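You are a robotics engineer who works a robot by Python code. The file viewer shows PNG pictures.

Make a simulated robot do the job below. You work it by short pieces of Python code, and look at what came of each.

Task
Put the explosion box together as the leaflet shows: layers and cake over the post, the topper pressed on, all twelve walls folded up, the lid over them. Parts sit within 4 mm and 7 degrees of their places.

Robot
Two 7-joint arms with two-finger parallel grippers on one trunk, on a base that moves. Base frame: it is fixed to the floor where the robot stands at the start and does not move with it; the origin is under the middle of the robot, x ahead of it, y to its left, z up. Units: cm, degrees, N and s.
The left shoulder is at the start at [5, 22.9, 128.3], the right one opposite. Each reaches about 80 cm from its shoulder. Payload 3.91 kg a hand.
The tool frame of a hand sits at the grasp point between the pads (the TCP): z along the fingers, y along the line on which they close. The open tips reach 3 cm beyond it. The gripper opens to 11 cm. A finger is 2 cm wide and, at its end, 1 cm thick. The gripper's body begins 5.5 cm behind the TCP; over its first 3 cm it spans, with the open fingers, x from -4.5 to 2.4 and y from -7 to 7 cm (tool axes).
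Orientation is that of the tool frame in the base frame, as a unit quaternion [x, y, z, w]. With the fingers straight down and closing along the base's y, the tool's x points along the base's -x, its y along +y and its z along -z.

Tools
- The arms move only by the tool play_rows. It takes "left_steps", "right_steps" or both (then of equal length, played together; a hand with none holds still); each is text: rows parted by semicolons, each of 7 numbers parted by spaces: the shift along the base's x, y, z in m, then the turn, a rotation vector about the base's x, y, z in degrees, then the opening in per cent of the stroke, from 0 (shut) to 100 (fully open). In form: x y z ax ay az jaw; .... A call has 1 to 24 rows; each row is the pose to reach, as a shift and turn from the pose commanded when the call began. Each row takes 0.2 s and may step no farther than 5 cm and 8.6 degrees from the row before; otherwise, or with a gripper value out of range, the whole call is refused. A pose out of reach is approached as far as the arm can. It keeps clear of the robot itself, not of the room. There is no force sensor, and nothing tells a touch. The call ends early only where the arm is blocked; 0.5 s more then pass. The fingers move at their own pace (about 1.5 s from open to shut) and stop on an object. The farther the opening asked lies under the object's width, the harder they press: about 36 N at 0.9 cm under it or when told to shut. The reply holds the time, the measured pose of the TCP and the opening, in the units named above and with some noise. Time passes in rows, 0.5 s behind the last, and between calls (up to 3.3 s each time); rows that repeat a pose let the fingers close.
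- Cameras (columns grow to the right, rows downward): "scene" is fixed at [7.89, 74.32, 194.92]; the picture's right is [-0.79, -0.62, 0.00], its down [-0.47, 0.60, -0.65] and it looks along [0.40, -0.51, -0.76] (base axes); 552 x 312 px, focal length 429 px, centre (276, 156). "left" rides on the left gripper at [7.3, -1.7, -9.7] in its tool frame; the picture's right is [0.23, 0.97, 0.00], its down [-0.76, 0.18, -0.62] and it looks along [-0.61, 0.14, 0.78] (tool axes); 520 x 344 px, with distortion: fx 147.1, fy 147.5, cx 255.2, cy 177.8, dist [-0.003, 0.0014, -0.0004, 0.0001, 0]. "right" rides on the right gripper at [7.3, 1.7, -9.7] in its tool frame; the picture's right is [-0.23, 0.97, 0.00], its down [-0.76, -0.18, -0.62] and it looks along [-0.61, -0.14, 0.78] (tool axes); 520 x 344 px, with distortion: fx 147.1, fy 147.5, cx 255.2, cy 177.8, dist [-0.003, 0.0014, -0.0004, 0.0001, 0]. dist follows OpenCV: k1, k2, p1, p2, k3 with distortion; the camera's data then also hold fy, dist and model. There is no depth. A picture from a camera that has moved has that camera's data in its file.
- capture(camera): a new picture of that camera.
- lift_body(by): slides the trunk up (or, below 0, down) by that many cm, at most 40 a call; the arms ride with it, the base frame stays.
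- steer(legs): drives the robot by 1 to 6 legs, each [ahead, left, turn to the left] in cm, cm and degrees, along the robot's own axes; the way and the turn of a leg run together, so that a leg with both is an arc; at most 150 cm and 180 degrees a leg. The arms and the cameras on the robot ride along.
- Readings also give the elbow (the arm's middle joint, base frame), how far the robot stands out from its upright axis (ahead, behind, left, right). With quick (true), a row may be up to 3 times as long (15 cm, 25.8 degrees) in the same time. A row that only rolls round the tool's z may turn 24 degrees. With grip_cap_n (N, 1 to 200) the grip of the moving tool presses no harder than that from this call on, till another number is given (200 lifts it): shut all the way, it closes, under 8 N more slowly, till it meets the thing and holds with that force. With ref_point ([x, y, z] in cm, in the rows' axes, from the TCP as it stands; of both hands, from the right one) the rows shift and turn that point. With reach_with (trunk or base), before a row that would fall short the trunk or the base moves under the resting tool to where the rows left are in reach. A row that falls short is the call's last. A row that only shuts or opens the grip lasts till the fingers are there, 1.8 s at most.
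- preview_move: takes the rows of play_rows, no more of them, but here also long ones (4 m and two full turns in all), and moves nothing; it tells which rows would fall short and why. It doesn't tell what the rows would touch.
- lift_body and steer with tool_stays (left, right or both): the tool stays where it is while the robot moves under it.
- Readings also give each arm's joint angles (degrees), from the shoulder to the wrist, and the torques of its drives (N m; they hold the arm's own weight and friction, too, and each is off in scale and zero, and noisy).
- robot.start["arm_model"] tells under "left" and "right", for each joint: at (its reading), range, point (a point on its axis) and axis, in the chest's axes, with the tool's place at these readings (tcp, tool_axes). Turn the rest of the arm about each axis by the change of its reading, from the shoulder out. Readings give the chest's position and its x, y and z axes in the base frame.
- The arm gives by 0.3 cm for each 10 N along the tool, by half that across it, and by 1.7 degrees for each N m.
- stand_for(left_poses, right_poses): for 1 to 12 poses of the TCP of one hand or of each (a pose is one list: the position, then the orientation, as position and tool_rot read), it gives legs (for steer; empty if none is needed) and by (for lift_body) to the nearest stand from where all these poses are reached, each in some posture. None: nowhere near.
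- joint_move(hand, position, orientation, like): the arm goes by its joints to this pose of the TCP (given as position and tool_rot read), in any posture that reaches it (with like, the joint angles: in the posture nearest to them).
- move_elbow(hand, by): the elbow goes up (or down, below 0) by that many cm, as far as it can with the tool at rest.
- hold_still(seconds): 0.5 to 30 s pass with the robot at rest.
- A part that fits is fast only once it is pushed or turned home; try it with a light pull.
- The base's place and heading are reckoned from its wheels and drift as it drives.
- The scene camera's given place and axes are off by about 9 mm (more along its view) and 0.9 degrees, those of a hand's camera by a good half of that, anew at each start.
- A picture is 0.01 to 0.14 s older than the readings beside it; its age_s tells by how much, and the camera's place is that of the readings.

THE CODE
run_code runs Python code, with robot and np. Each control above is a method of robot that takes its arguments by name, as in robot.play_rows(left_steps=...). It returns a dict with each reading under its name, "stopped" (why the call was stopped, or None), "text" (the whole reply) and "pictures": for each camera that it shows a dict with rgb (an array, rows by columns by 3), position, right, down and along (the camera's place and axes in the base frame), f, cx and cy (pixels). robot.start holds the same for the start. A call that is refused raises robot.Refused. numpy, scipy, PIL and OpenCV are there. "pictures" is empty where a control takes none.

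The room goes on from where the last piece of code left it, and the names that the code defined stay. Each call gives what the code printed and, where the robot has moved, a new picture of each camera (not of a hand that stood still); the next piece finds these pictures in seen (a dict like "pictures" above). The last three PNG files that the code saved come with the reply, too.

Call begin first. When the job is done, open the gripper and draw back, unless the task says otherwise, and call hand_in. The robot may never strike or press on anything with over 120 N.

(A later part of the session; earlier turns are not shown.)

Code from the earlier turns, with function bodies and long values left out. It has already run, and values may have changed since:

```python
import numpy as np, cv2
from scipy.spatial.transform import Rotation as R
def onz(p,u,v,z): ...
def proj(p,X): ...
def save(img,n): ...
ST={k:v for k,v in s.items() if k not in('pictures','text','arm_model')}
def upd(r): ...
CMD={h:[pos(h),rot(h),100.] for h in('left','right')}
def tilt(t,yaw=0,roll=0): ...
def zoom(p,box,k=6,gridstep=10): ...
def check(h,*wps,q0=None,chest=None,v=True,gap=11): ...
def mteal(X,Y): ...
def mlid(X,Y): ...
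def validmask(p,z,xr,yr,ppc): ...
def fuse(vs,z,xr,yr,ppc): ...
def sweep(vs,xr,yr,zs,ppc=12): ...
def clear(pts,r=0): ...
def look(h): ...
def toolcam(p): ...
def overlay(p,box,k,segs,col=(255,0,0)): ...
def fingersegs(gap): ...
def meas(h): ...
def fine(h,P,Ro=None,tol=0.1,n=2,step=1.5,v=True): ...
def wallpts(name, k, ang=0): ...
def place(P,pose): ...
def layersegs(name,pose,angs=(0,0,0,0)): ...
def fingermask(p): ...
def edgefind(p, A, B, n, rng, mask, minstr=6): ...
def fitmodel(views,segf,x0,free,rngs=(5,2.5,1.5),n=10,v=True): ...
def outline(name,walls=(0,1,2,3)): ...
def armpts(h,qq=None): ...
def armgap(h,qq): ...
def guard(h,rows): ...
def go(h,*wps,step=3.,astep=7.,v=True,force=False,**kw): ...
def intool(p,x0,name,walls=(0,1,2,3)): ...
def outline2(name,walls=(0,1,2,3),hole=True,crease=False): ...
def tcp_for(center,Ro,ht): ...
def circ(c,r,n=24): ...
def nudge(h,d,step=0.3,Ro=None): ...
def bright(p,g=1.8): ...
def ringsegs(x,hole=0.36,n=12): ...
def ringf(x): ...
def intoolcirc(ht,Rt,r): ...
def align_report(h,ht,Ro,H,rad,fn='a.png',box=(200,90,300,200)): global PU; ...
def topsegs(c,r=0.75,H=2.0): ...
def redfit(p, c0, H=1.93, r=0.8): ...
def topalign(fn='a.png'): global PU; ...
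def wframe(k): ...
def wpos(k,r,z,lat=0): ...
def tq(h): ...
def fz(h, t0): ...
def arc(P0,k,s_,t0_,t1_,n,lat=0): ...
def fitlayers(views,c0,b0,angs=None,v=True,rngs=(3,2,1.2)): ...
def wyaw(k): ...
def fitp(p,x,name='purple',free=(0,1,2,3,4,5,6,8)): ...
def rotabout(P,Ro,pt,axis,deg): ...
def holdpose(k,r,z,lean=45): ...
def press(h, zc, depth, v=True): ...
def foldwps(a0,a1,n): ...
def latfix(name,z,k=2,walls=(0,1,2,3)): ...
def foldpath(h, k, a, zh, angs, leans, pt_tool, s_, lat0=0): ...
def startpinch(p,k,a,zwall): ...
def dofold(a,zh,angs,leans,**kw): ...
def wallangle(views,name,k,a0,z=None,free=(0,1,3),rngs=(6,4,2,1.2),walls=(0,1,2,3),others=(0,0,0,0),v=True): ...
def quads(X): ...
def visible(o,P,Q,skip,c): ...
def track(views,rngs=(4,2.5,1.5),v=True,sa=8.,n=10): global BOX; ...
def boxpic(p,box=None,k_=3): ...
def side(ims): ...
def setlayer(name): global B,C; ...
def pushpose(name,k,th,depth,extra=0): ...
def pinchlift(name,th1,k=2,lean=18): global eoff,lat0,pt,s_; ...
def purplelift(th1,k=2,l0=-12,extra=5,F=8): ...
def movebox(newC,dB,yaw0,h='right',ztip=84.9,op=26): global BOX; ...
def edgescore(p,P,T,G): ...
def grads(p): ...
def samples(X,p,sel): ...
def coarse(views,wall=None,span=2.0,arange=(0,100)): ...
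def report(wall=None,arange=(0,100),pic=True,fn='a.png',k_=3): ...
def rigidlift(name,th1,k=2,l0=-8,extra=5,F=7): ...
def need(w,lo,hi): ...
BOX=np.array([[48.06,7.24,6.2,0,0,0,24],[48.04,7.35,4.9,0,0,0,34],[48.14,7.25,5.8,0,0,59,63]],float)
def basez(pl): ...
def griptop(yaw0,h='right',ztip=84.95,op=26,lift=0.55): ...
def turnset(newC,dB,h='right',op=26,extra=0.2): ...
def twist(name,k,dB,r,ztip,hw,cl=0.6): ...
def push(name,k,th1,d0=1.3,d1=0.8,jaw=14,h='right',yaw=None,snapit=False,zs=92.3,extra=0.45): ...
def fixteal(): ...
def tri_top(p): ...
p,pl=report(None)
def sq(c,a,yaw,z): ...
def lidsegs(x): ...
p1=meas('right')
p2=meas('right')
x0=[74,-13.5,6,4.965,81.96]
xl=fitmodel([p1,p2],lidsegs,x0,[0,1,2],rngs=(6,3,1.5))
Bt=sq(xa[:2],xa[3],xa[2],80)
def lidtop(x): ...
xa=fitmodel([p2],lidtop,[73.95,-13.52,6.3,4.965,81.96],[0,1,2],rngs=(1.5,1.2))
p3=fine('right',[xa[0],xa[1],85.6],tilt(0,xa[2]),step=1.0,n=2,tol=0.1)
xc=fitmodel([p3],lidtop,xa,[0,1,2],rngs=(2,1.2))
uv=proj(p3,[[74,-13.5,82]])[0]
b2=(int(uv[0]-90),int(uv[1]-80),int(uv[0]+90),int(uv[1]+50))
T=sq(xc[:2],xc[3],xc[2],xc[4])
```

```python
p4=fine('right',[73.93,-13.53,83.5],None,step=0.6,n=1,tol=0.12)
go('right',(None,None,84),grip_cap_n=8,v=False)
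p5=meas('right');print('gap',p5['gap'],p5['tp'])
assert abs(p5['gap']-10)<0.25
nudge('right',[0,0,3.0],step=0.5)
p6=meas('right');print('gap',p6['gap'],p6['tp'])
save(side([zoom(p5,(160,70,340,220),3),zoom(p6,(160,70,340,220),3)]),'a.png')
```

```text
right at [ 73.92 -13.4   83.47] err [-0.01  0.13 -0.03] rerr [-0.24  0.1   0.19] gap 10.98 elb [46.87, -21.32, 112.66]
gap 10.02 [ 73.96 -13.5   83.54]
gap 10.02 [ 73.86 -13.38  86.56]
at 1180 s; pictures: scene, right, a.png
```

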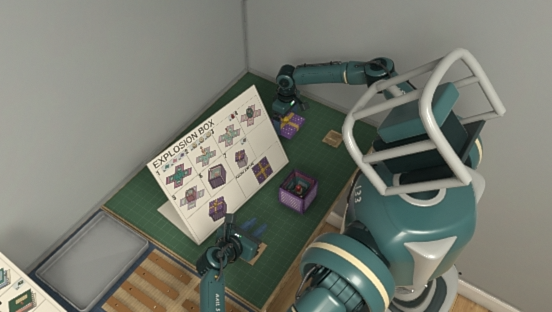

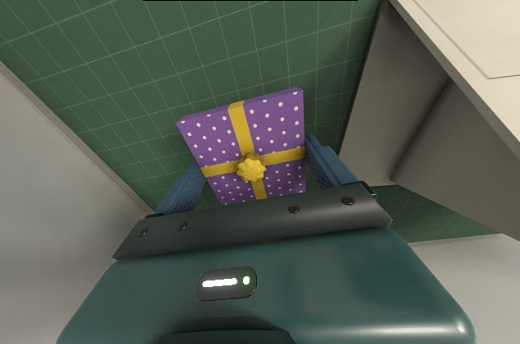

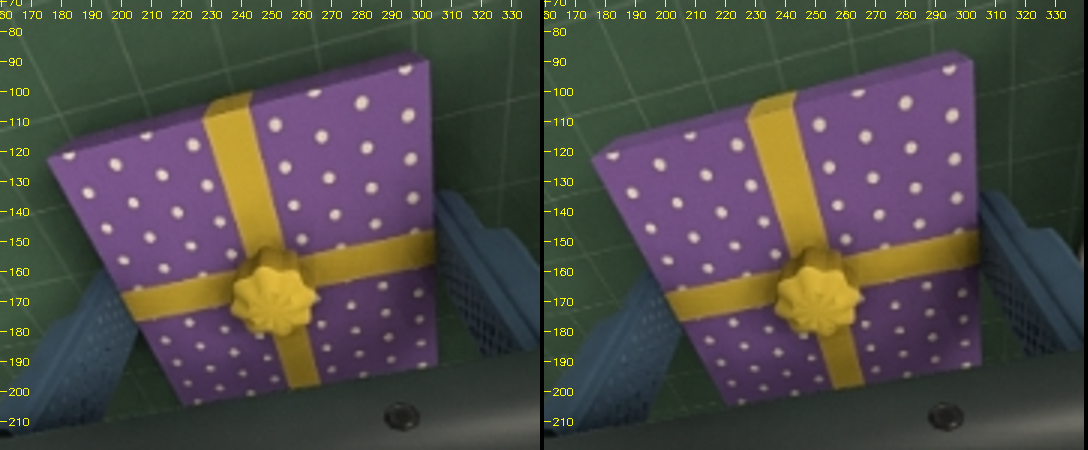

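```python
Rl=CMD['right'][1]
go('right',([73.5,-13.6,93],None),([67,-12,96.5],None),step=1.5)
go('right',([63,-4,97],None),([61.5,8.3,97],None),step=1.5)
V=[meas('right')]
go('right',([58,8,99],None),step=1.5)
V.append(meas('right'))
go('left',([49.7,27,91],tilt(-66,96)),step=1.5)
pl=meas('left')
print(V[-1]['gap'])
save(side([boxpic(V[0],(170,0,350,130),3),boxpic(V[1],(170,0,350,130),3)]),'a.png')
save(boxpic(pl,(200,20,320,140),6),'b.png')
```

```text
right p [ 66.93 -11.9   96.51] err [-0.07  0.1   0.01] rerr [-0.35  0.1   0.07] gap 9.24 q [  98.2   48.9 -105.4   86.6   95.9  -81.5   30.7] elb [42.13, -28.05, 120.01]
right p [61.51  8.66 96.86] err [ 0.01  0.36 -0.14] rerr [-0.36  0.21  0.07] gap 9.24 q [  97.1   26.7 -102.2   95.6   95.6  -80.9   61.8] elb [48.68, -18.06, 120.69]
right p [57.77  8.19 98.87] err [-0.23  0.19 -0.13] rerr [-0.24  0.1   0.07] gap 9.24 q [ 100.5   30.  -101.9  105.    97.3  -81.6   67.5] elb [47.86, -19.61, 122.02]
left p [49.7  27.03 91.01] err [0.   0.03 0.01] rerr [-0.25 -0.04 -0.09] gap 2.45 q [ 19.   58.6 -45.2 119.6 -70.4  40.8 -65.4] elb [26.6, 65.28, 101.52]
9.24
at 1188 s; pictures: scene, right, left, a.png, b.png
```

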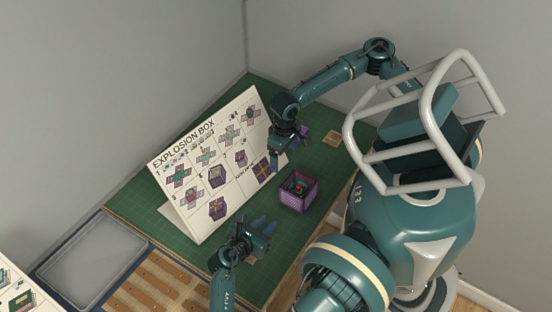

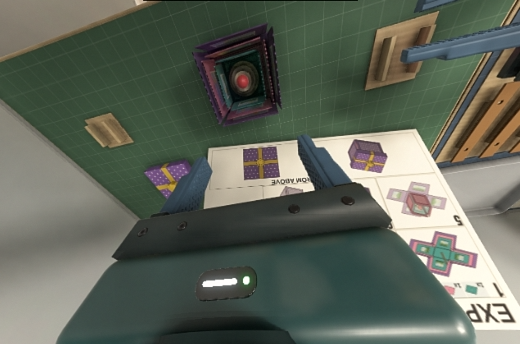

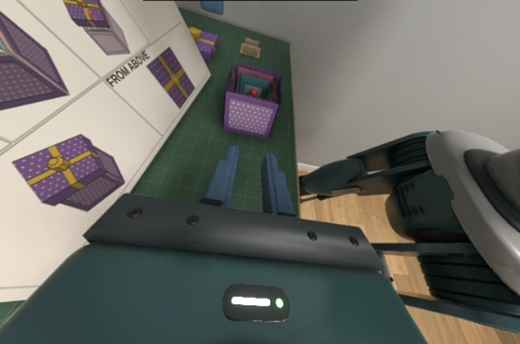

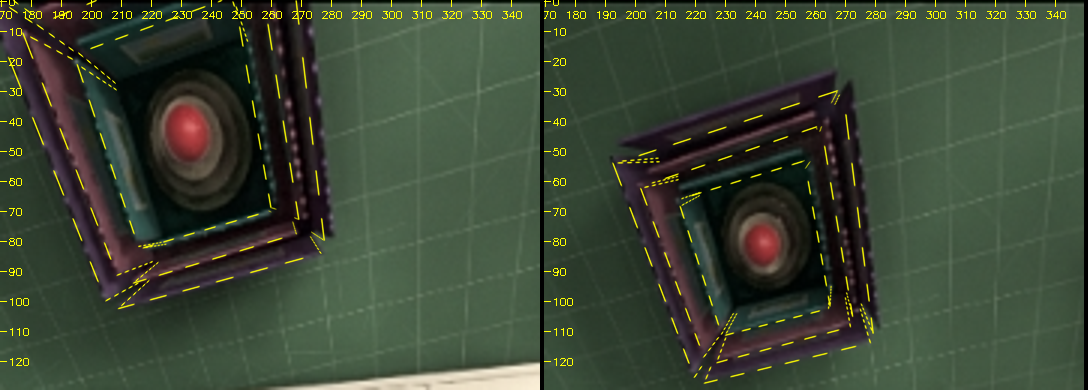

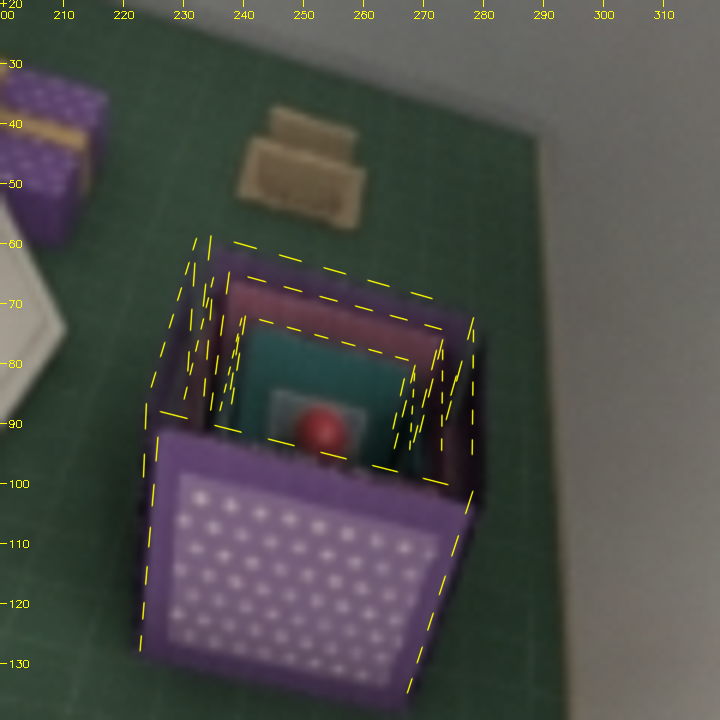

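```python
go('right',([63,-3,99],None,100),step=2,grip_cap_n=20,v=False)
go('right',([68.5,-12,98],None),step=2)
p1=meas('right')
print(onz(p1,250,120,82))
save(p1['rgb'].repeat(2,0).repeat(2,1),'a.png')
ps=robot.capture(camera='scene')['pictures']['scene']
save(zoom(ps,(250,90,350,170),8),'b.png')
```

```text
right p [ 68.4  -11.89  98.12] err [-0.1   0.11  0.12] rerr [-0.13  0.34  0.07] gap 11.0 q [  97.6   46.8 -103.3   82.2   96.3  -83.4   28.5] elb [42.84, -27.04, 120.58]
[ 68.73 -12.33  82.  ]
at 1192 s; pictures: scene, right, a.png, b.png
```

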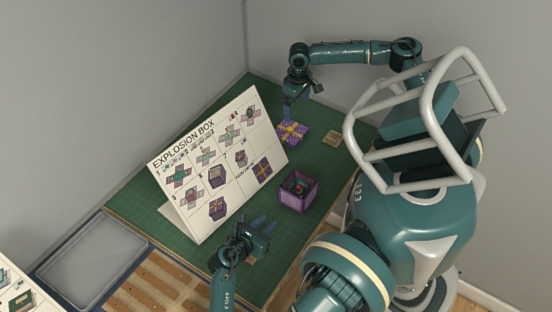

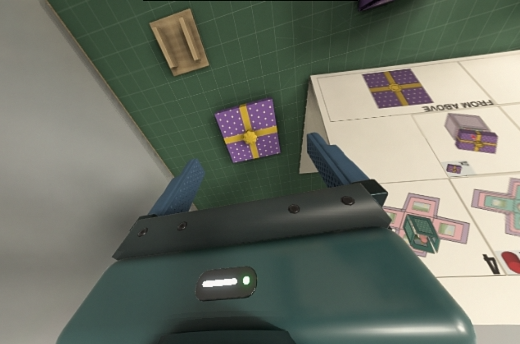

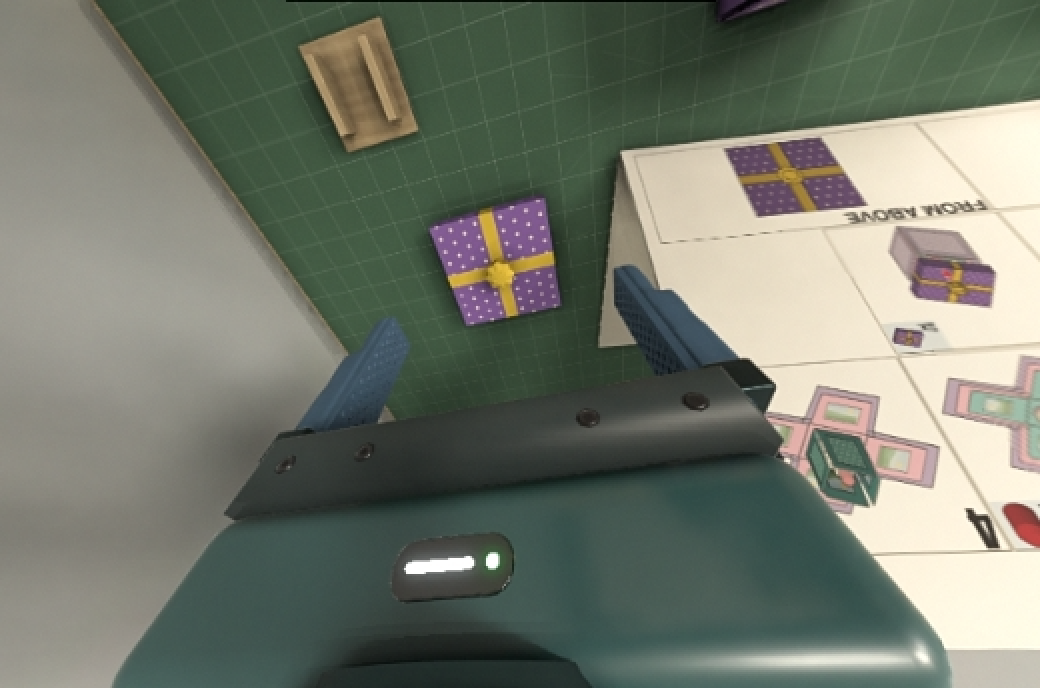

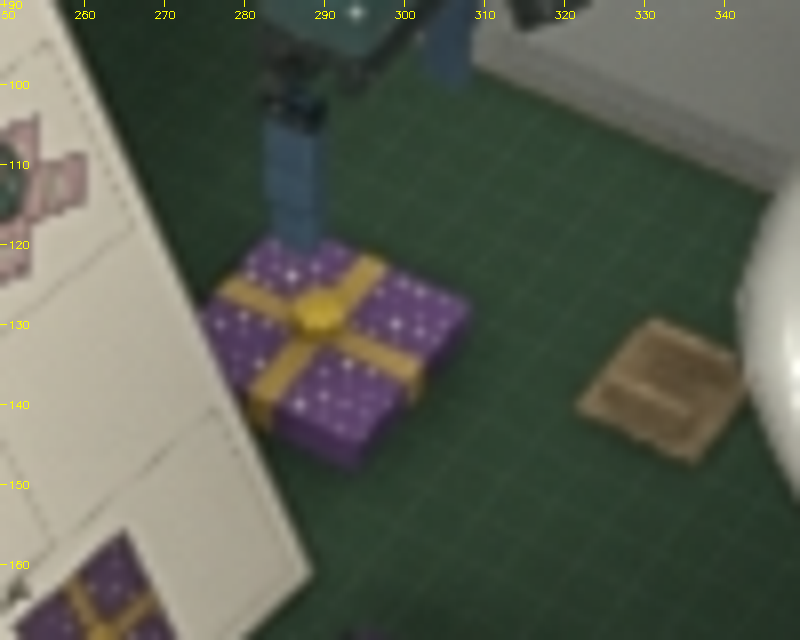

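```python
def lidin(p,x0=None,v=False):
    # lid pose (x,y,yaw,a,ztop) seen in picture p, relative to the TCP
    yw=np.degrees(np.arctan2(*(-p['rot'].apply([1,0,0]))[[1,0]]))
    x0=[p['tp'][0],p['tp'][1],yw,4.965,p['tp'][2]-1.5] if x0 is None else x0
    def sf(x):
        T=sq(x[:2],x[3],x[2],x[4]);return [(T[0],T[1]),(T[1],T[2]),(T[2],T[3])]
    x=fitmodel([p],sf,x0,[0,1,2,4],rngs=(3,2,1.2),n=14,v=v)
    return np.r_[x[0]-p['tp'][0],x[1]-p['tp'][1],x[4]-p['tp'][2],x[2]-yw]
print(lidin(p5),lidin(p6))
a=cv2.cvtColor(p5['rgb'],cv2.COLOR_RGB2GRAY).astype(np.float32);b_=cv2.cvtColor(p6['rgb'],cv2.COLOR_RGB2GRAY).astype(np.float32)
for box in [(205,115,245,150),(255,105,298,140),(225,180,255,198),(270,165,300,188),(150,200,400,300)]:
    print(box,cv2.phaseCorrelate(a[box[1]:box[3],box[0]:box[2]].copy(),b_[box[1]:box[3],box[0]:box[2]].copy(),cv2.createHanningWindow((box[2]-box[0],box[3]-box[1]),cv2.CV_32F)))
cs=[onz(p1,u,v,82.02) for u,v in [(215,115),(273,99),(281,153),(233,163)]];print(np.round(cs,2))
c0=np.mean(cs,0);d=cs[3]-cs[0]+cs[2]-cs[1];yw=np.degrees(np.arctan2(d[1],d[0]));print(c0,yw)
xa=fitmodel([p1],lidtop,[c0[0],c0[1],yw,4.965,82.03],[0,1,2],rngs=(2,1.5))
```

```text
[-0.07  0.03 -1.49 -0.26] [-0.08  0.01 -1.49 -0.27]
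(205, 115, 245, 150) ((-0.0014410053395081945, -0.012800368198146117), 0.995351137386428)
(255, 105, 298, 140) ((0.5239372519402359, 0.026950588536891473), 1.0419105288423138)
(225, 180, 255, 198) ((0.19103315319431502, 0.03153149244585585), 0.982150509622362)
(270, 165, 300, 188) ((-0.05403559707816363, 0.058797439051973655), 0.9606750220060348)
(150, 200, 400, 300) ((-0.0071440607721910965, -0.024938372139992282), 0.969263184967041)
[[ 67.18 -18.17  82.02]
 [ 65.92  -8.17  82.02]
 [ 75.89  -7.01  82.02]
 [ 77.04 -17.14  82.02]]
[ 71.5  -12.62  82.02] 6.3047652601257695
fit [ 71.31 -12.75   6.62   4.96  82.03] n 43 med 0.17
at 1192 s; pictures: none, as the robot has not moved
```

```python
go('right',([xa[0],xa[1]-0.4,91],tilt(0,xa[2])),step=1.5)
p2=meas('right')
xa=fitmodel([p2],lidtop,xa,[0,1,2],rngs=(2,1.2))
p3=fine('right',[xa[0],xa[1],85.6],tilt(0,xa[2]),step=1.0,n=2,tol=0.1)
xc=fitmodel([p3],lidtop,xa,[0,1,2],rngs=(2,1.2))
print('hand minus lid',p3['tp'][:2]-xc[:2])
assert np.abs(p3['tp'][:2]-xc[:2]).max()<0.25
p4=fine('right',[xc[0],xc[1],83.3],tilt(0,xc[2]),step=0.6,n=1,tol=0.12)
go('right',(None,None,80),grip_cap_n=18,v=False)
p5=meas('right');print('gap',p5['gap'],p5['tp'],lidin(p5))
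assert abs(p5['gap']-10)<0.3
nudge('right',[0,0,1.5],step=0.4)
p6=meas('right');print('gap',p6['gap'],p6['tp'],lidin(p6))
upd(robot.hold_still(seconds=6))
p7=meas('right');print('gap',p7['gap'],p7['tp'],lidin(p7))
save(side([zoom(p5,(160,70,340,220),3),zoom(p7,(160,70,340,220),3)]),'a.png')
```

```text
right p [ 71.32 -13.13  91.  ] err [0.01 0.02 0.  ] rerr [-0.36  0.32 -0.2 ] gap 11.0 q [  88.7   41.8 -103.3   70.1   93.9  -76.7   22.1] elb [44.56, -25.1, 117.21]
fit [ 71.38 -12.87   6.59   4.96  82.03] n 43 med 0.14
right at [ 71.31 -12.78  85.65] err [-0.07  0.09  0.05] rerr [-0.36  0.32 -0.16] gap 11.0 elb [45.52, -24.05, 114.91]
fit [ 71.41 -12.72   6.65   4.96  82.03] n 43 med 0.28
hand minus lid [-0.1  -0.07]
right at [ 71.37 -12.83  83.26] err [-0.04 -0.11 -0.04] rerr [-0.36  0.32 -0.23] gap 11.0 elb [45.83, -23.49, 113.6]
gap 9.98 [ 71.29 -12.72  83.25] [ 0.07  0.04 -1.22 -0.  ]
gap 9.97 [ 71.27 -12.81  84.88] [-0.26  0.05 -1.23  0.18]
gap 9.97 [ 71.24 -12.76  84.85] [-0.26  0.03 -1.22  0.1 ]
at 1205 s; pictures: scene, right, a.png
```

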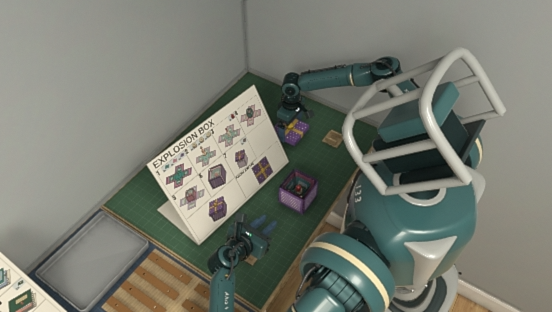

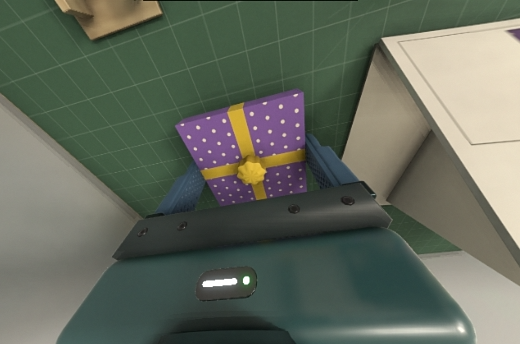

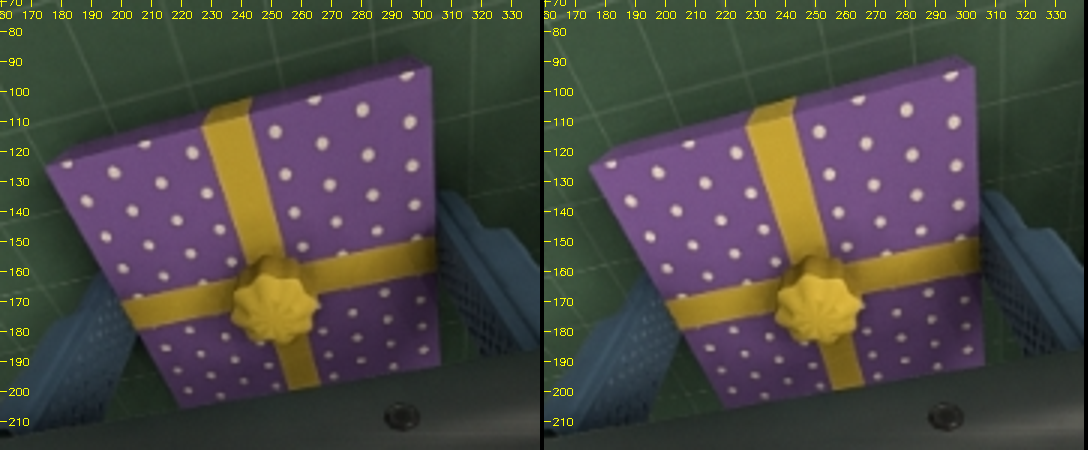

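```python
_=check('right',([67,-12,87],None),([61,-7,90],None),([57,-4,93],None),gap=10)
def held():
    g=ST['right_finger_gap']
    if abs(g-9.97)>0.25: raise RuntimeError('lid lost, gap %.2f'%g)
for W in [[68,-12.3,86],[65,-10.5,87.5],[61,-7,90],[57,-4,93]]:
    go('right',(W,None),step=0.6);held()
p=meas('right');pl=meas('left')
save(side([zoom(p7,(160,70,340,220),3),zoom(p,(160,70,340,220),3)]),'a.png')
```

```text
check right hand(leaf,rwall,bwall,table) [ 1.53 15.92 30.87  2.9 ] arm [ 3.5   2.88 30.48 19.4 ] ikerr 0.0 q [  95.   51. -107.  112.   88.  -77.   55.] elb [ 42. -29. 119.]
right p [ 67.9  -12.41  85.87] err [-0.1  -0.11 -0.13] rerr [-0.36  0.32 -0.11] gap 9.97 q [  85.9   44.8 -107.4   78.5   91.1  -69.9   28. ] elb [43.65, -26.54, 115.35]
GUARD right (4, array([ 0.5, 17.6, 34.1,  4.1]), array([ 4.2,  3.2, 33.7, 20.6]), 0.0, np.float64(30.0)) (4, array([ 0.5, 17.6, 34.1,  4.1]), array([ 4.2,  3.2, 33.7, 20.6]), 0.0, np.float64(30.0))
Traceback (most recent call last):
  File "code178", line 6, in <module>
    go('right',(W,None),step=0.6);held()
    ~~^^^^^^^^^^^^^^^^^^^^^^^^^^^
  File "code46", line 26, in go
    if bad: print('GUARD',h,bad[0],bad[-1]);raise RuntimeError('guard')
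                                            ^^^^^^^^^^^^^^^^^^^^^^^^^^^
RuntimeError: guard
at 1206 s; pictures: scene, right
```

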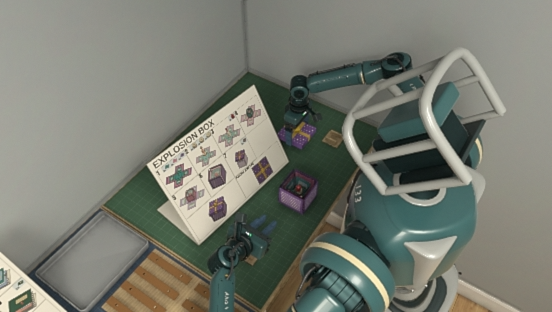

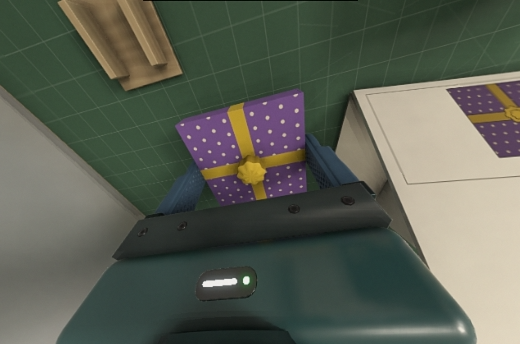

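```python
_=check('right',([65,-11.6,88.5],None),([61.5,-8,91.5],None),([57,-4,93],None),gap=10)
for W in [[65,-11.6,88.5],[61.5,-8,91.5],[57,-4,93]]:
    go('right',(W,None),step=0.6);held()
p=meas('right');pl=meas('left')
save(side([zoom(p7,(160,70,340,220),3),zoom(p,(160,70,340,220),3)]),'a.png')
```

```text
check right hand(leaf,rwall,bwall,table) [ 1.93 17.09 34.98  5.5 ] arm [ 5.63  2.67 34.58 22.  ] ikerr 0.0 q [  95.   51. -106.  112.   88.  -77.   55.] elb [ 42. -29. 119.]
right p [ 64.88 -11.68  88.42] err [-0.12 -0.08 -0.08] rerr [-0.36  0.32 -0.11] gap 9.97 q [  88.9   50.  -107.1   89.5   89.4  -72.4   33.8] elb [42.23, -28.29, 116.63]
right p [61.39 -8.05 91.5 ] err [-0.11 -0.05  0.  ] rerr [-0.36  0.32 -0.23] gap 9.97 q [  92.    50.9 -106.4  100.5   88.6  -75.5   43.6] elb [41.69, -28.98, 118.21]
right p [57.02 -4.16 92.92] err [ 0.02 -0.16 -0.08] rerr [-0.36  0.32 -0.11] gap 9.97 q [  93.1   50.9 -105.3  112.    87.1  -77.7   55.2] elb [41.29, -28.71, 118.76]
at 1213 s; pictures: scene, right, a.png
```

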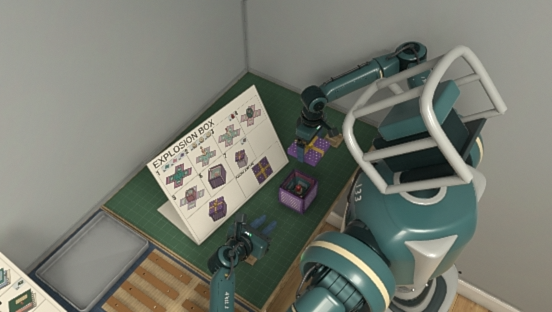

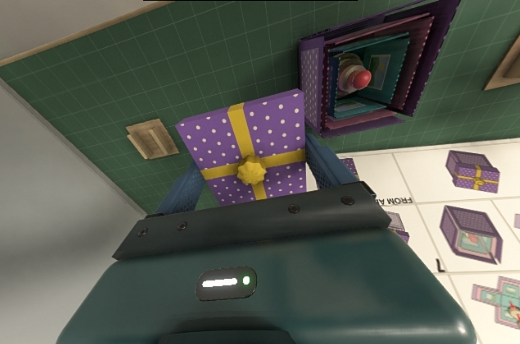

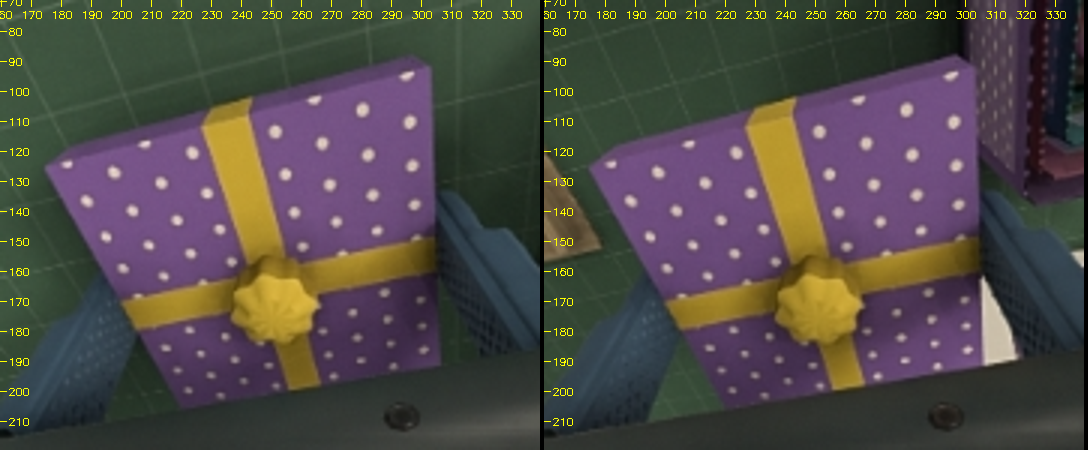

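```python
def rimsegs(x):
    # x: cx,cy,yaw,ztop, r0..r3 (outer radius of each wall top)
    o=[]
    for k in range(4):
        a=np.radians(x[2]+90*k);er=np.array([np.cos(a),np.sin(a),0]);et=np.array([-er[1],er[0],0])
        c=np.array([x[0],x[1],x[3]])+er*x[4+k];o.append((c-et*4.05,c+et*4.05))
    return o
p=V[1]
# corners by eye for a first guess
save(zoom(bright(p,2.0),(180,10,295,135),7),'a.png')
for q in V+[pl]: print(q['tp'],q['position'])
BOX[0,3:]=91;BOX[1,3:]=90.7;BOX[:,0]-=0.3;BOX[:,1]+=0.2;fixteal()
coarse(V+[pl],span=1.0);track(V+[pl],rngs=(3,2,1.5),sa=1.0)
save(side([boxpic(bright(V[1],1.8),(180,10,295,135),5),boxpic(bright(pl,1.5),(200,20,320,145),5)]),'b.png')
```

```text
[61.58  8.53 96.89] [ 54.15   9.83 107.28]
[57.78  8.15 98.95] [ 50.34   9.43 109.32]
[49.69 27.08 91.01] [ 50.35  33.12 101.9 ]
coarse [ 6.41  0.2  -0.3   0.  ]
purple [52.27  7.47  5.99 93.65 90.07 91.83 92.08] [55 75 42 46]
pink [52.34  7.43  7.27 90.45 89.97 91.12 90.78] [56 46 36 64]
teal [52.38  7.35  6.22 92.34 91.6  92.27 93.95] [58 41 51 80]
at 1213 s; pictures: a.png, b.png
```

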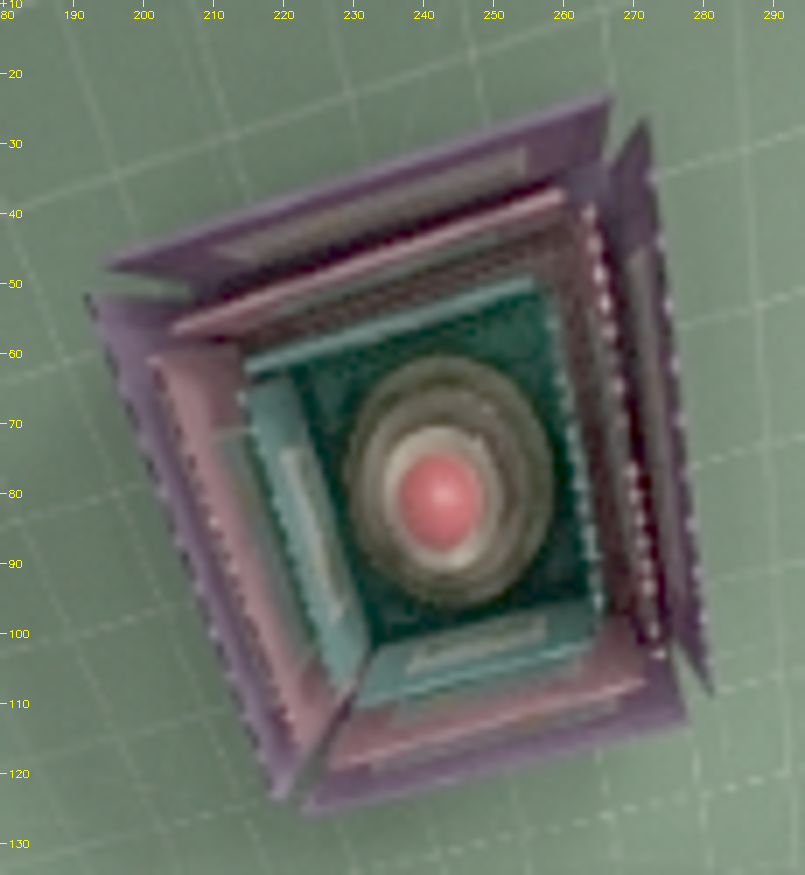

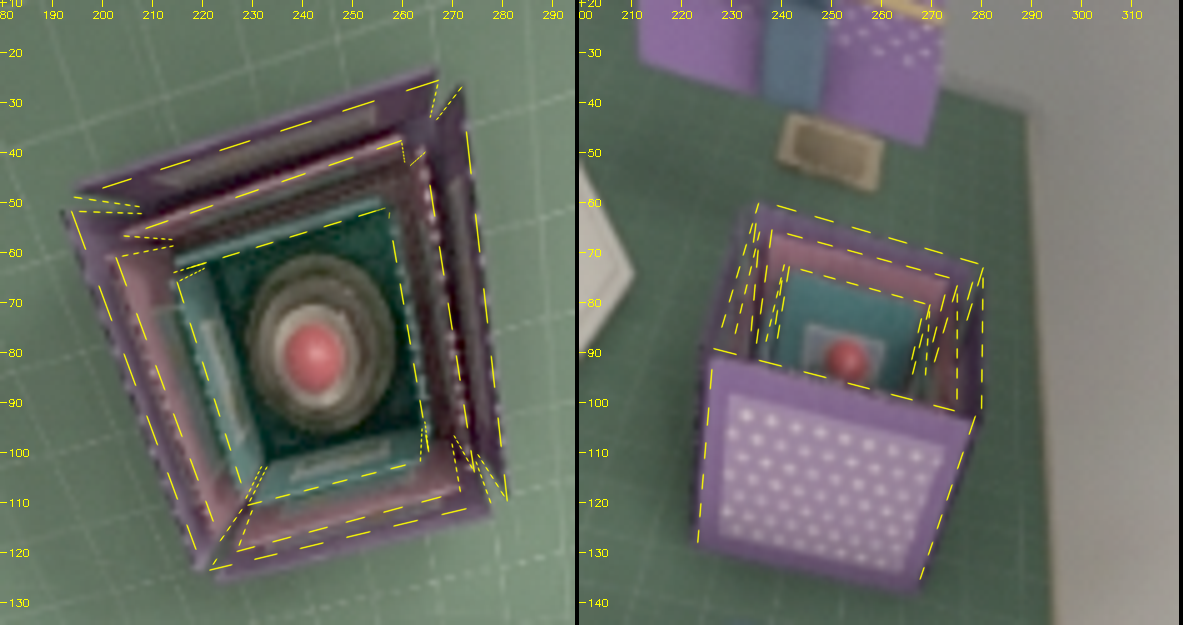

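```python
pts={2:[(194.2,47.2),(266.8,22.5)],1:[(271.8,26.2),(281.5,108.4)],0:[(277.8,112.6),(222.8,125.9)],3:[(219.2,123.9),(191.8,51.6)]}
for z in (87.95,88.1):
    Wp={k:np.array([onz(V[1],u,v,z) for u,v in pts[k]]) for k in pts}
    c=np.mean([w.mean(0) for w in Wp.values()],0)
    print(z,'centre',c)
    for k in range(4):
        w=Wp[k];d=w[1]-w[0];print(k,'len',round(np.linalg.norm(d),2),'yaw',round((np.degrees(np.arctan2(d[1],d[0]))+45)%90-45,1),'r',round(np.linalg.norm(w.mean(0)-c),2))
print('topper',onz(V[1],242.4,80.6,85.85),onz(V[0],232,44,85.85))
def rimfit(views,x0,free):
    return fitmodel(views,rimsegs,x0,free,rngs=(1.5,1.2),n=14)
x0=[c[0],c[1],6,88.0,4.5,4.5,4.5,4.5]
xr=rimfit([V[1]],x0,[2,4,5,6,7])
xr2=rimfit([V[0],V[1]],xr,[2,3,4,5,6,7])
sg=[list(s) for s in rimsegs(xr2)]
save(side([overlay(bright(V[1],1.8),(180,10,295,135),5,sg,(255,255,0)),overlay(bright(pl,1.5),(200,20,320,145),5,sg,(255,255,0))]),'b.png')
```

```text
87.95 centre [52.2   7.51 87.95]
0 len 8.0 yaw 6.3 r 4.41
1 len 8.01 yaw 6.6 r 4.49
2 len 8.04 yaw 6.6 r 4.37
3 len 8.09 yaw 6.3 r 4.45
88.1 centre [52.19  7.52 88.1 ]
0 len 7.94 yaw 6.3 r 4.38
1 len 7.95 yaw 6.6 r 4.46
2 len 7.98 yaw 6.6 r 4.34
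3 len 8.03 yaw 6.3 r 4.42
topper [52.11  7.56 85.85] [52.31  7.55 85.85]
fit [52.19  7.52  6.05 88.    4.29  4.45  4.4   4.42] n 43 med 0.14
fit [52.19  7.52  6.25 88.77  4.04  4.35  4.18  4.15] n 92 med 0.11
at 1213 s; pictures: b.png
```

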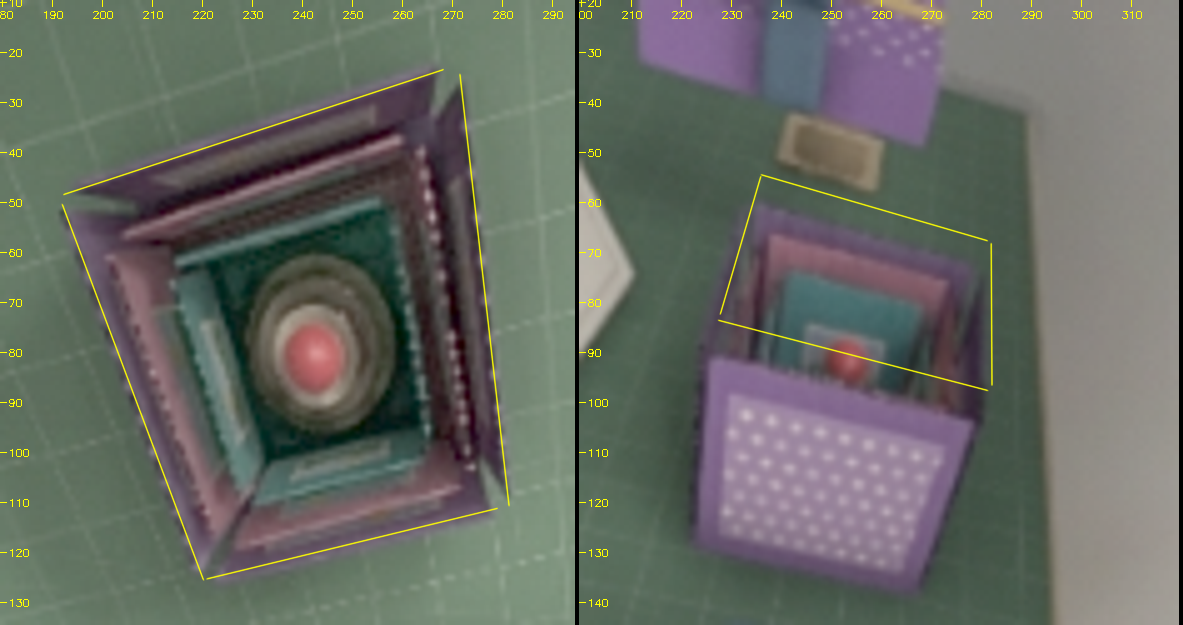

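```python
go('left',([50.8,21.5,90.5],tilt(-66,96)),step=1.5)
pl0=meas('left')
go('right',([54.5,2,93.2],tilt(0,6.4)),([52.2,7.48,93],None),step=0.6);held()
p=fine('right',[52.2,7.48,91.8],tilt(0,6.4),step=0.4,n=2,tol=0.08);held()
pl=meas('left')
BOX[:,0]+=52.25-BOX[0,0];BOX[:,1]+=7.52-BOX[0,1];BOX[0,2]=6.4;BOX[0,3:]=91
def lidwire(p):
    yw=np.degrees(np.arctan2(*(-p['rot'].apply([1,0,0]))[[1,0]]))
    c=p['tp']+[0.07,0.04,0];T=sq(c,4.965,yw,c[2]-1.22);Bt=sq(c,4.965,yw,c[2]-3.25)
    return [np.r_[T,T[:1]],np.r_[Bt,Bt[:1]]]
def boxwire():
    Q=quads(BOX)[0];return [np.r_[q,q[:1]] for q in Q]
uv=proj(pl,[[52.2,12,86]])[0];bl=(int(uv[0]-60),max(0,int(uv[1]-70)),int(uv[0]+60),int(uv[1]+55))
save(side([zoom(bright(pl,1.4),bl,5),overlay(bright(pl,1.4),bl,5,lidwire(p)+boxwire()[1:2],(255,255,0))]),'a.png')
br=(160,60,320,160)
save(np.vstack([zoom(bright(p,1.4),br,5),overlay(bright(p,1.4),br,5,lidwire(p)+boxwire()[2:3],(255,255,0))]),'b.png')
```

```text
left p [50.8  21.55 90.67] err [0.   0.05 0.17] rerr [-0.14 -0.01 -0.2 ] gap 2.45 q [ 25.1  48.8 -52.6 117.  -83.2  38.8 -54.5] elb [29.65, 61.9, 99.0]
right p [51.98  7.53 93.13] err [-0.22  0.05  0.13] rerr [-0.36  0.32  0.02] gap 9.97 q [  94.1   33.3 -104.5  117.5   87.6  -77.8   78. ] elb [47.39, -21.42, 118.66]
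right at [52.09  7.6  91.88] err [-0.11  0.12  0.08] rerr [-0.36  0.32  0.02] gap 9.97 elb [47.32, -20.84, 117.97]
at 1221 s; pictures: scene, right, left, a.png, b.png
```

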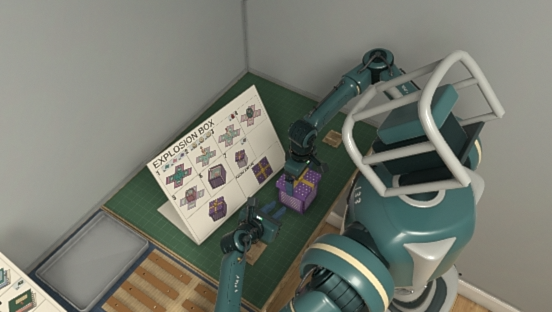

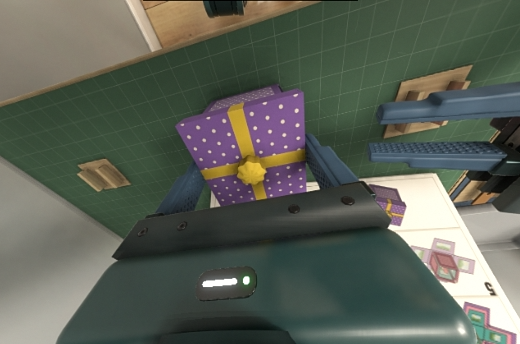

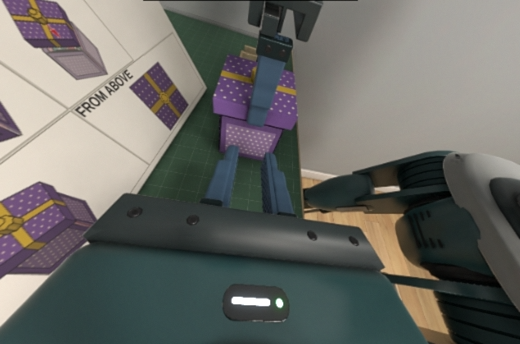

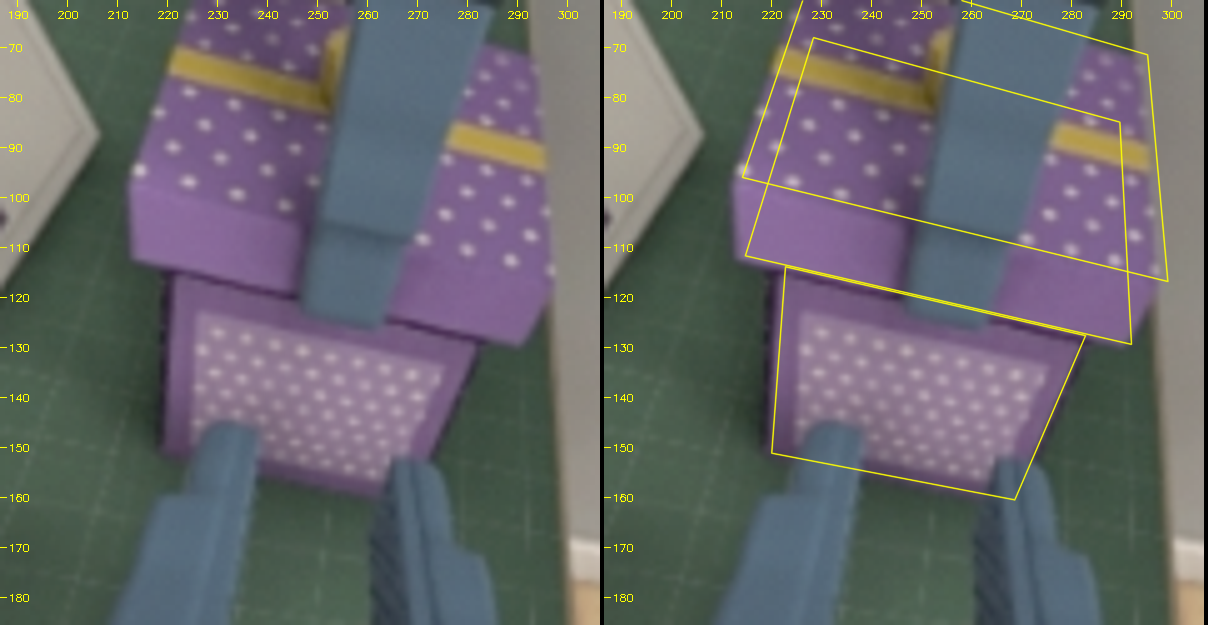

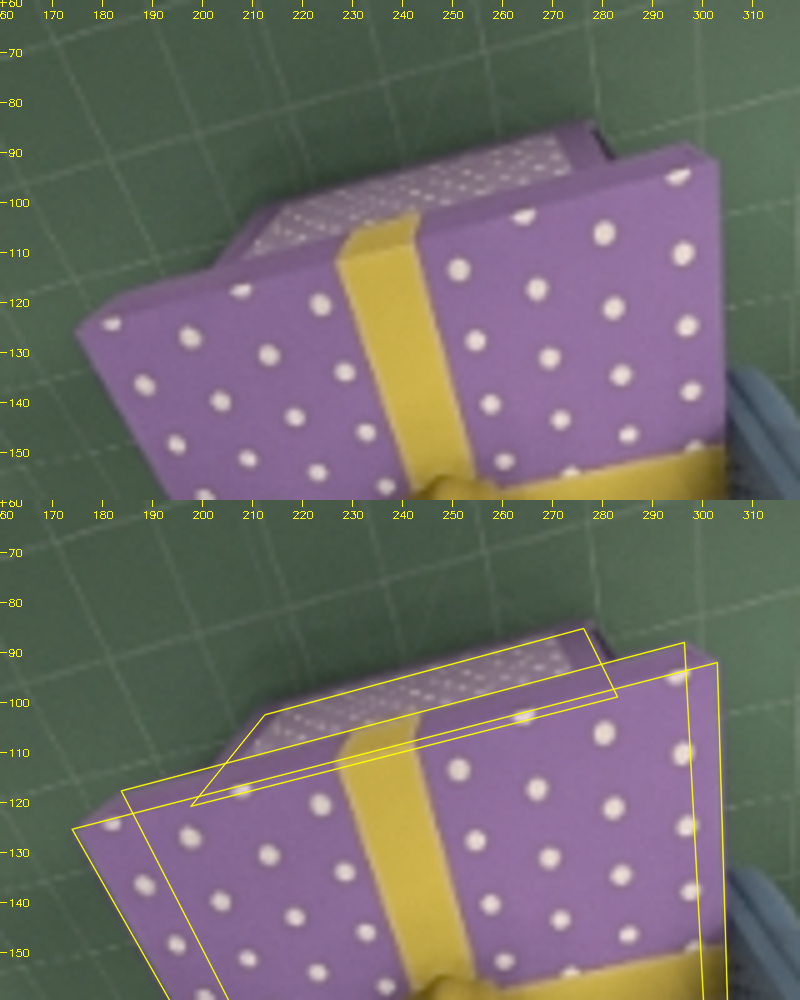

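```python
t0=tq('right')
nudge('right',[0.02,-0.05,-0.5],step=0.17)
p=meas('right');print(p['tp'],fz('right',t0).round(1));held()
e=np.array([52.15,7.52])-p['tp'][:2]
nudge('right',[e[0]*0.6,e[1]*0.6,-0.6],step=0.12)
p=meas('right');pl=meas('left');print(p['tp'],fz('right',t0).round(1),p['gap']);held()
save(side([zoom(bright(pl,1.4),bl,5),zoom(bright(p,1.4),(160,60,320,185),4)]),'a.png')
```

```text
[52.19  7.39 91.22] [-1.4 -0.3  1. ]
[52.07  7.49 90.69] [ 1.3  0.9 -1.7] 9.97
at 1223 s; pictures: scene, right, a.png
```

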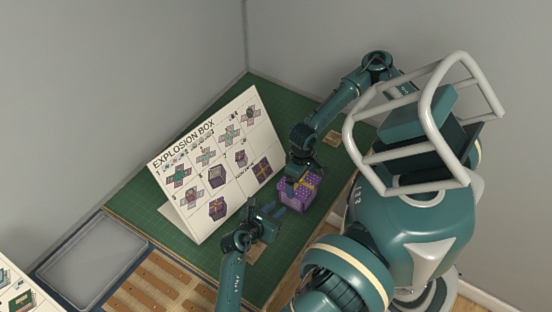

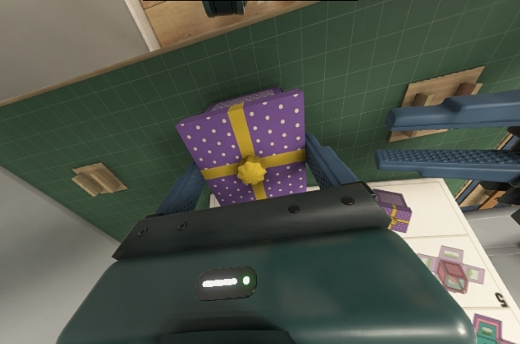

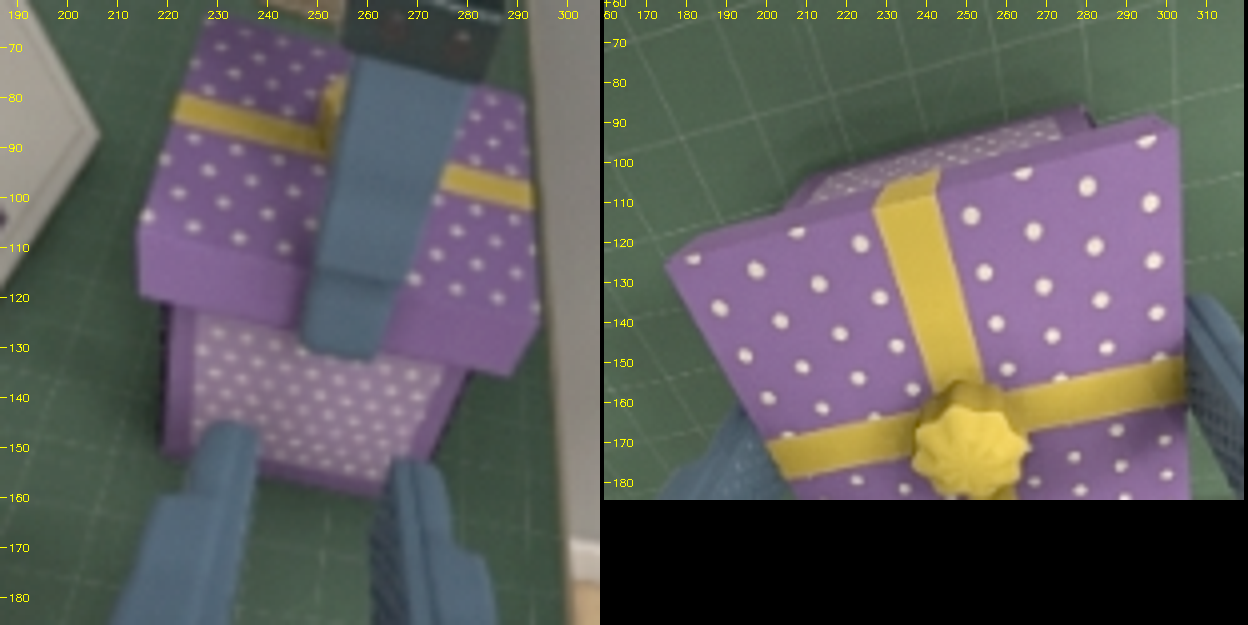

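```python
print(CMD['right'][0])
t0=tq('right')
nudge('right',[0.05,0.02,-0.9],step=0.15)
p=meas('right');print(CMD['right'][0],p['tp'],fz('right',t0).round(1));held()
for i in range(6):
    if CMD['right'][0][2]<88.95: break
    nudge('right',[0,0,-0.16],step=0.16)
    p=meas('right');F=fz('right',t0);print(CMD['right'][0],p['tp'],F.round(1),p['gap'],lidin(p).round(2));held()
    if F[2]>6 or p['tp'][2]-CMD['right'][0][2]>0.35: break
pl=meas('left')
save(side([zoom(bright(pl,1.4),bl,5),zoom(bright(p,1.4),(160,60,320,185),4)]),'a.png')
```

```text
[52.19  7.51 90.7 ]
[52.24  7.53 89.8 ] [52.1   7.57 89.9 ] [-1.2 -1.5  2. ]
[52.24  7.53 89.64] [52.12  7.63 89.58] [-1.5 -1.4  2.2] 9.97 [ 0.06  0.03 -1.21  0.12]
[52.24  7.53 89.48] [52.13  7.59 89.44] [-1.3 -0.5  2.9] 9.97 [-0.25  0.01 -1.22  0.1 ]
[52.24  7.53 89.32] [52.03  7.52 89.34] [-2.8  0.   5.2] 9.97 [ 0.07  0.01 -1.22 -0.08]
[52.24  7.53 89.16] [52.05  7.54 89.33] [-3.9 -3.2 10. ] 9.97 [ 0.07 -0.   -1.22 -0.08]
at 1227 s; pictures: scene, right, a.png
```

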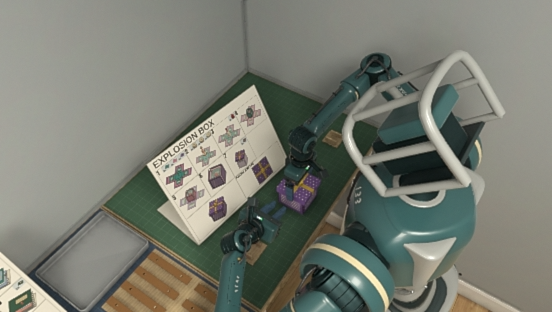

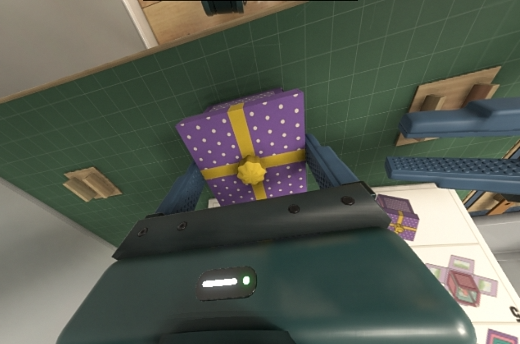

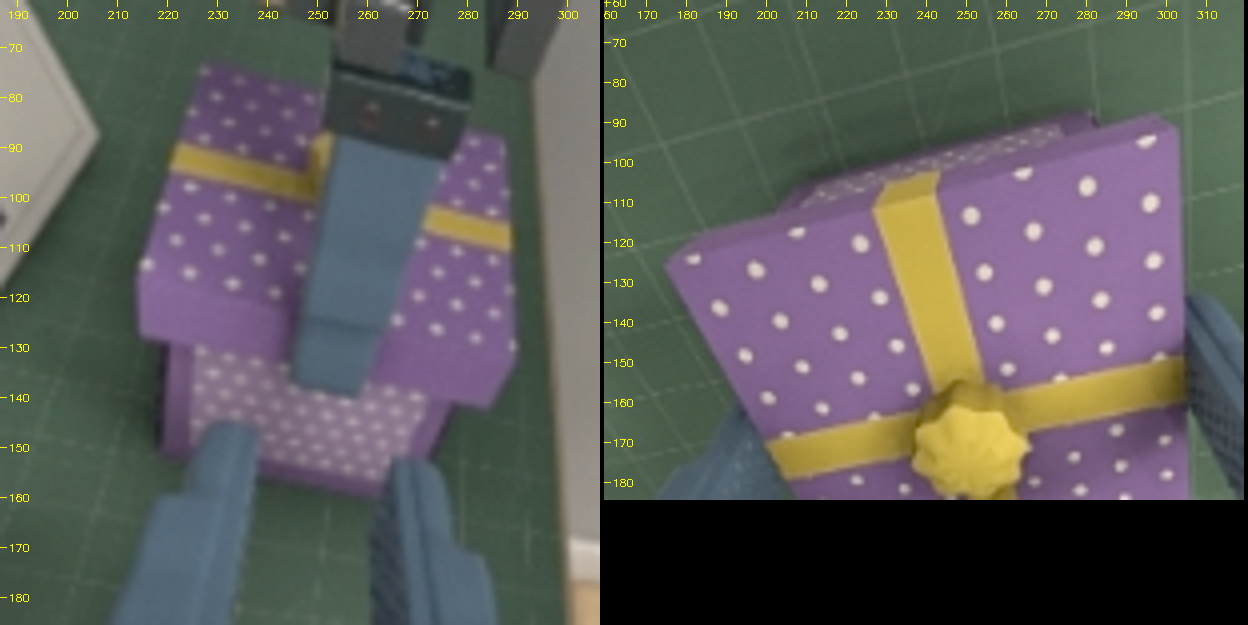

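```python
nudge('right',[-0.05,0,0.14],step=0.14)
go('right',(None,None,100),v=False)
go('right',(None,None,100),v=False);print(ST['right_finger_gap'])
nudge('right',[0,0,2.6],step=0.4)
nudge('right',[0,0,3.0],step=1.0)
pa=meas('right');pl=meas('left')
go('right',([55.5,7.9,96],None),step=1.5,v=False)
pb=meas('right')
for q in (pa,pb):
    x=fitmodel([q],lidtop,[52.12,7.55,6.4,4.965,88.12],[0,1,2,4],rngs=(2,1.5,1.2))
save(side([zoom(bright(pl,1.4),bl,5),zoom(bright(pa,1.4),(170,60,320,185),4)]),'a.png')
```

```text
11.0
fit [52.12  7.54  6.48  4.96 88.24] n 42 med 0.05
fit [52.25  7.58  6.49  4.96 88.22] n 44 med 0.05
at 1233 s; pictures: scene, right, a.png
```

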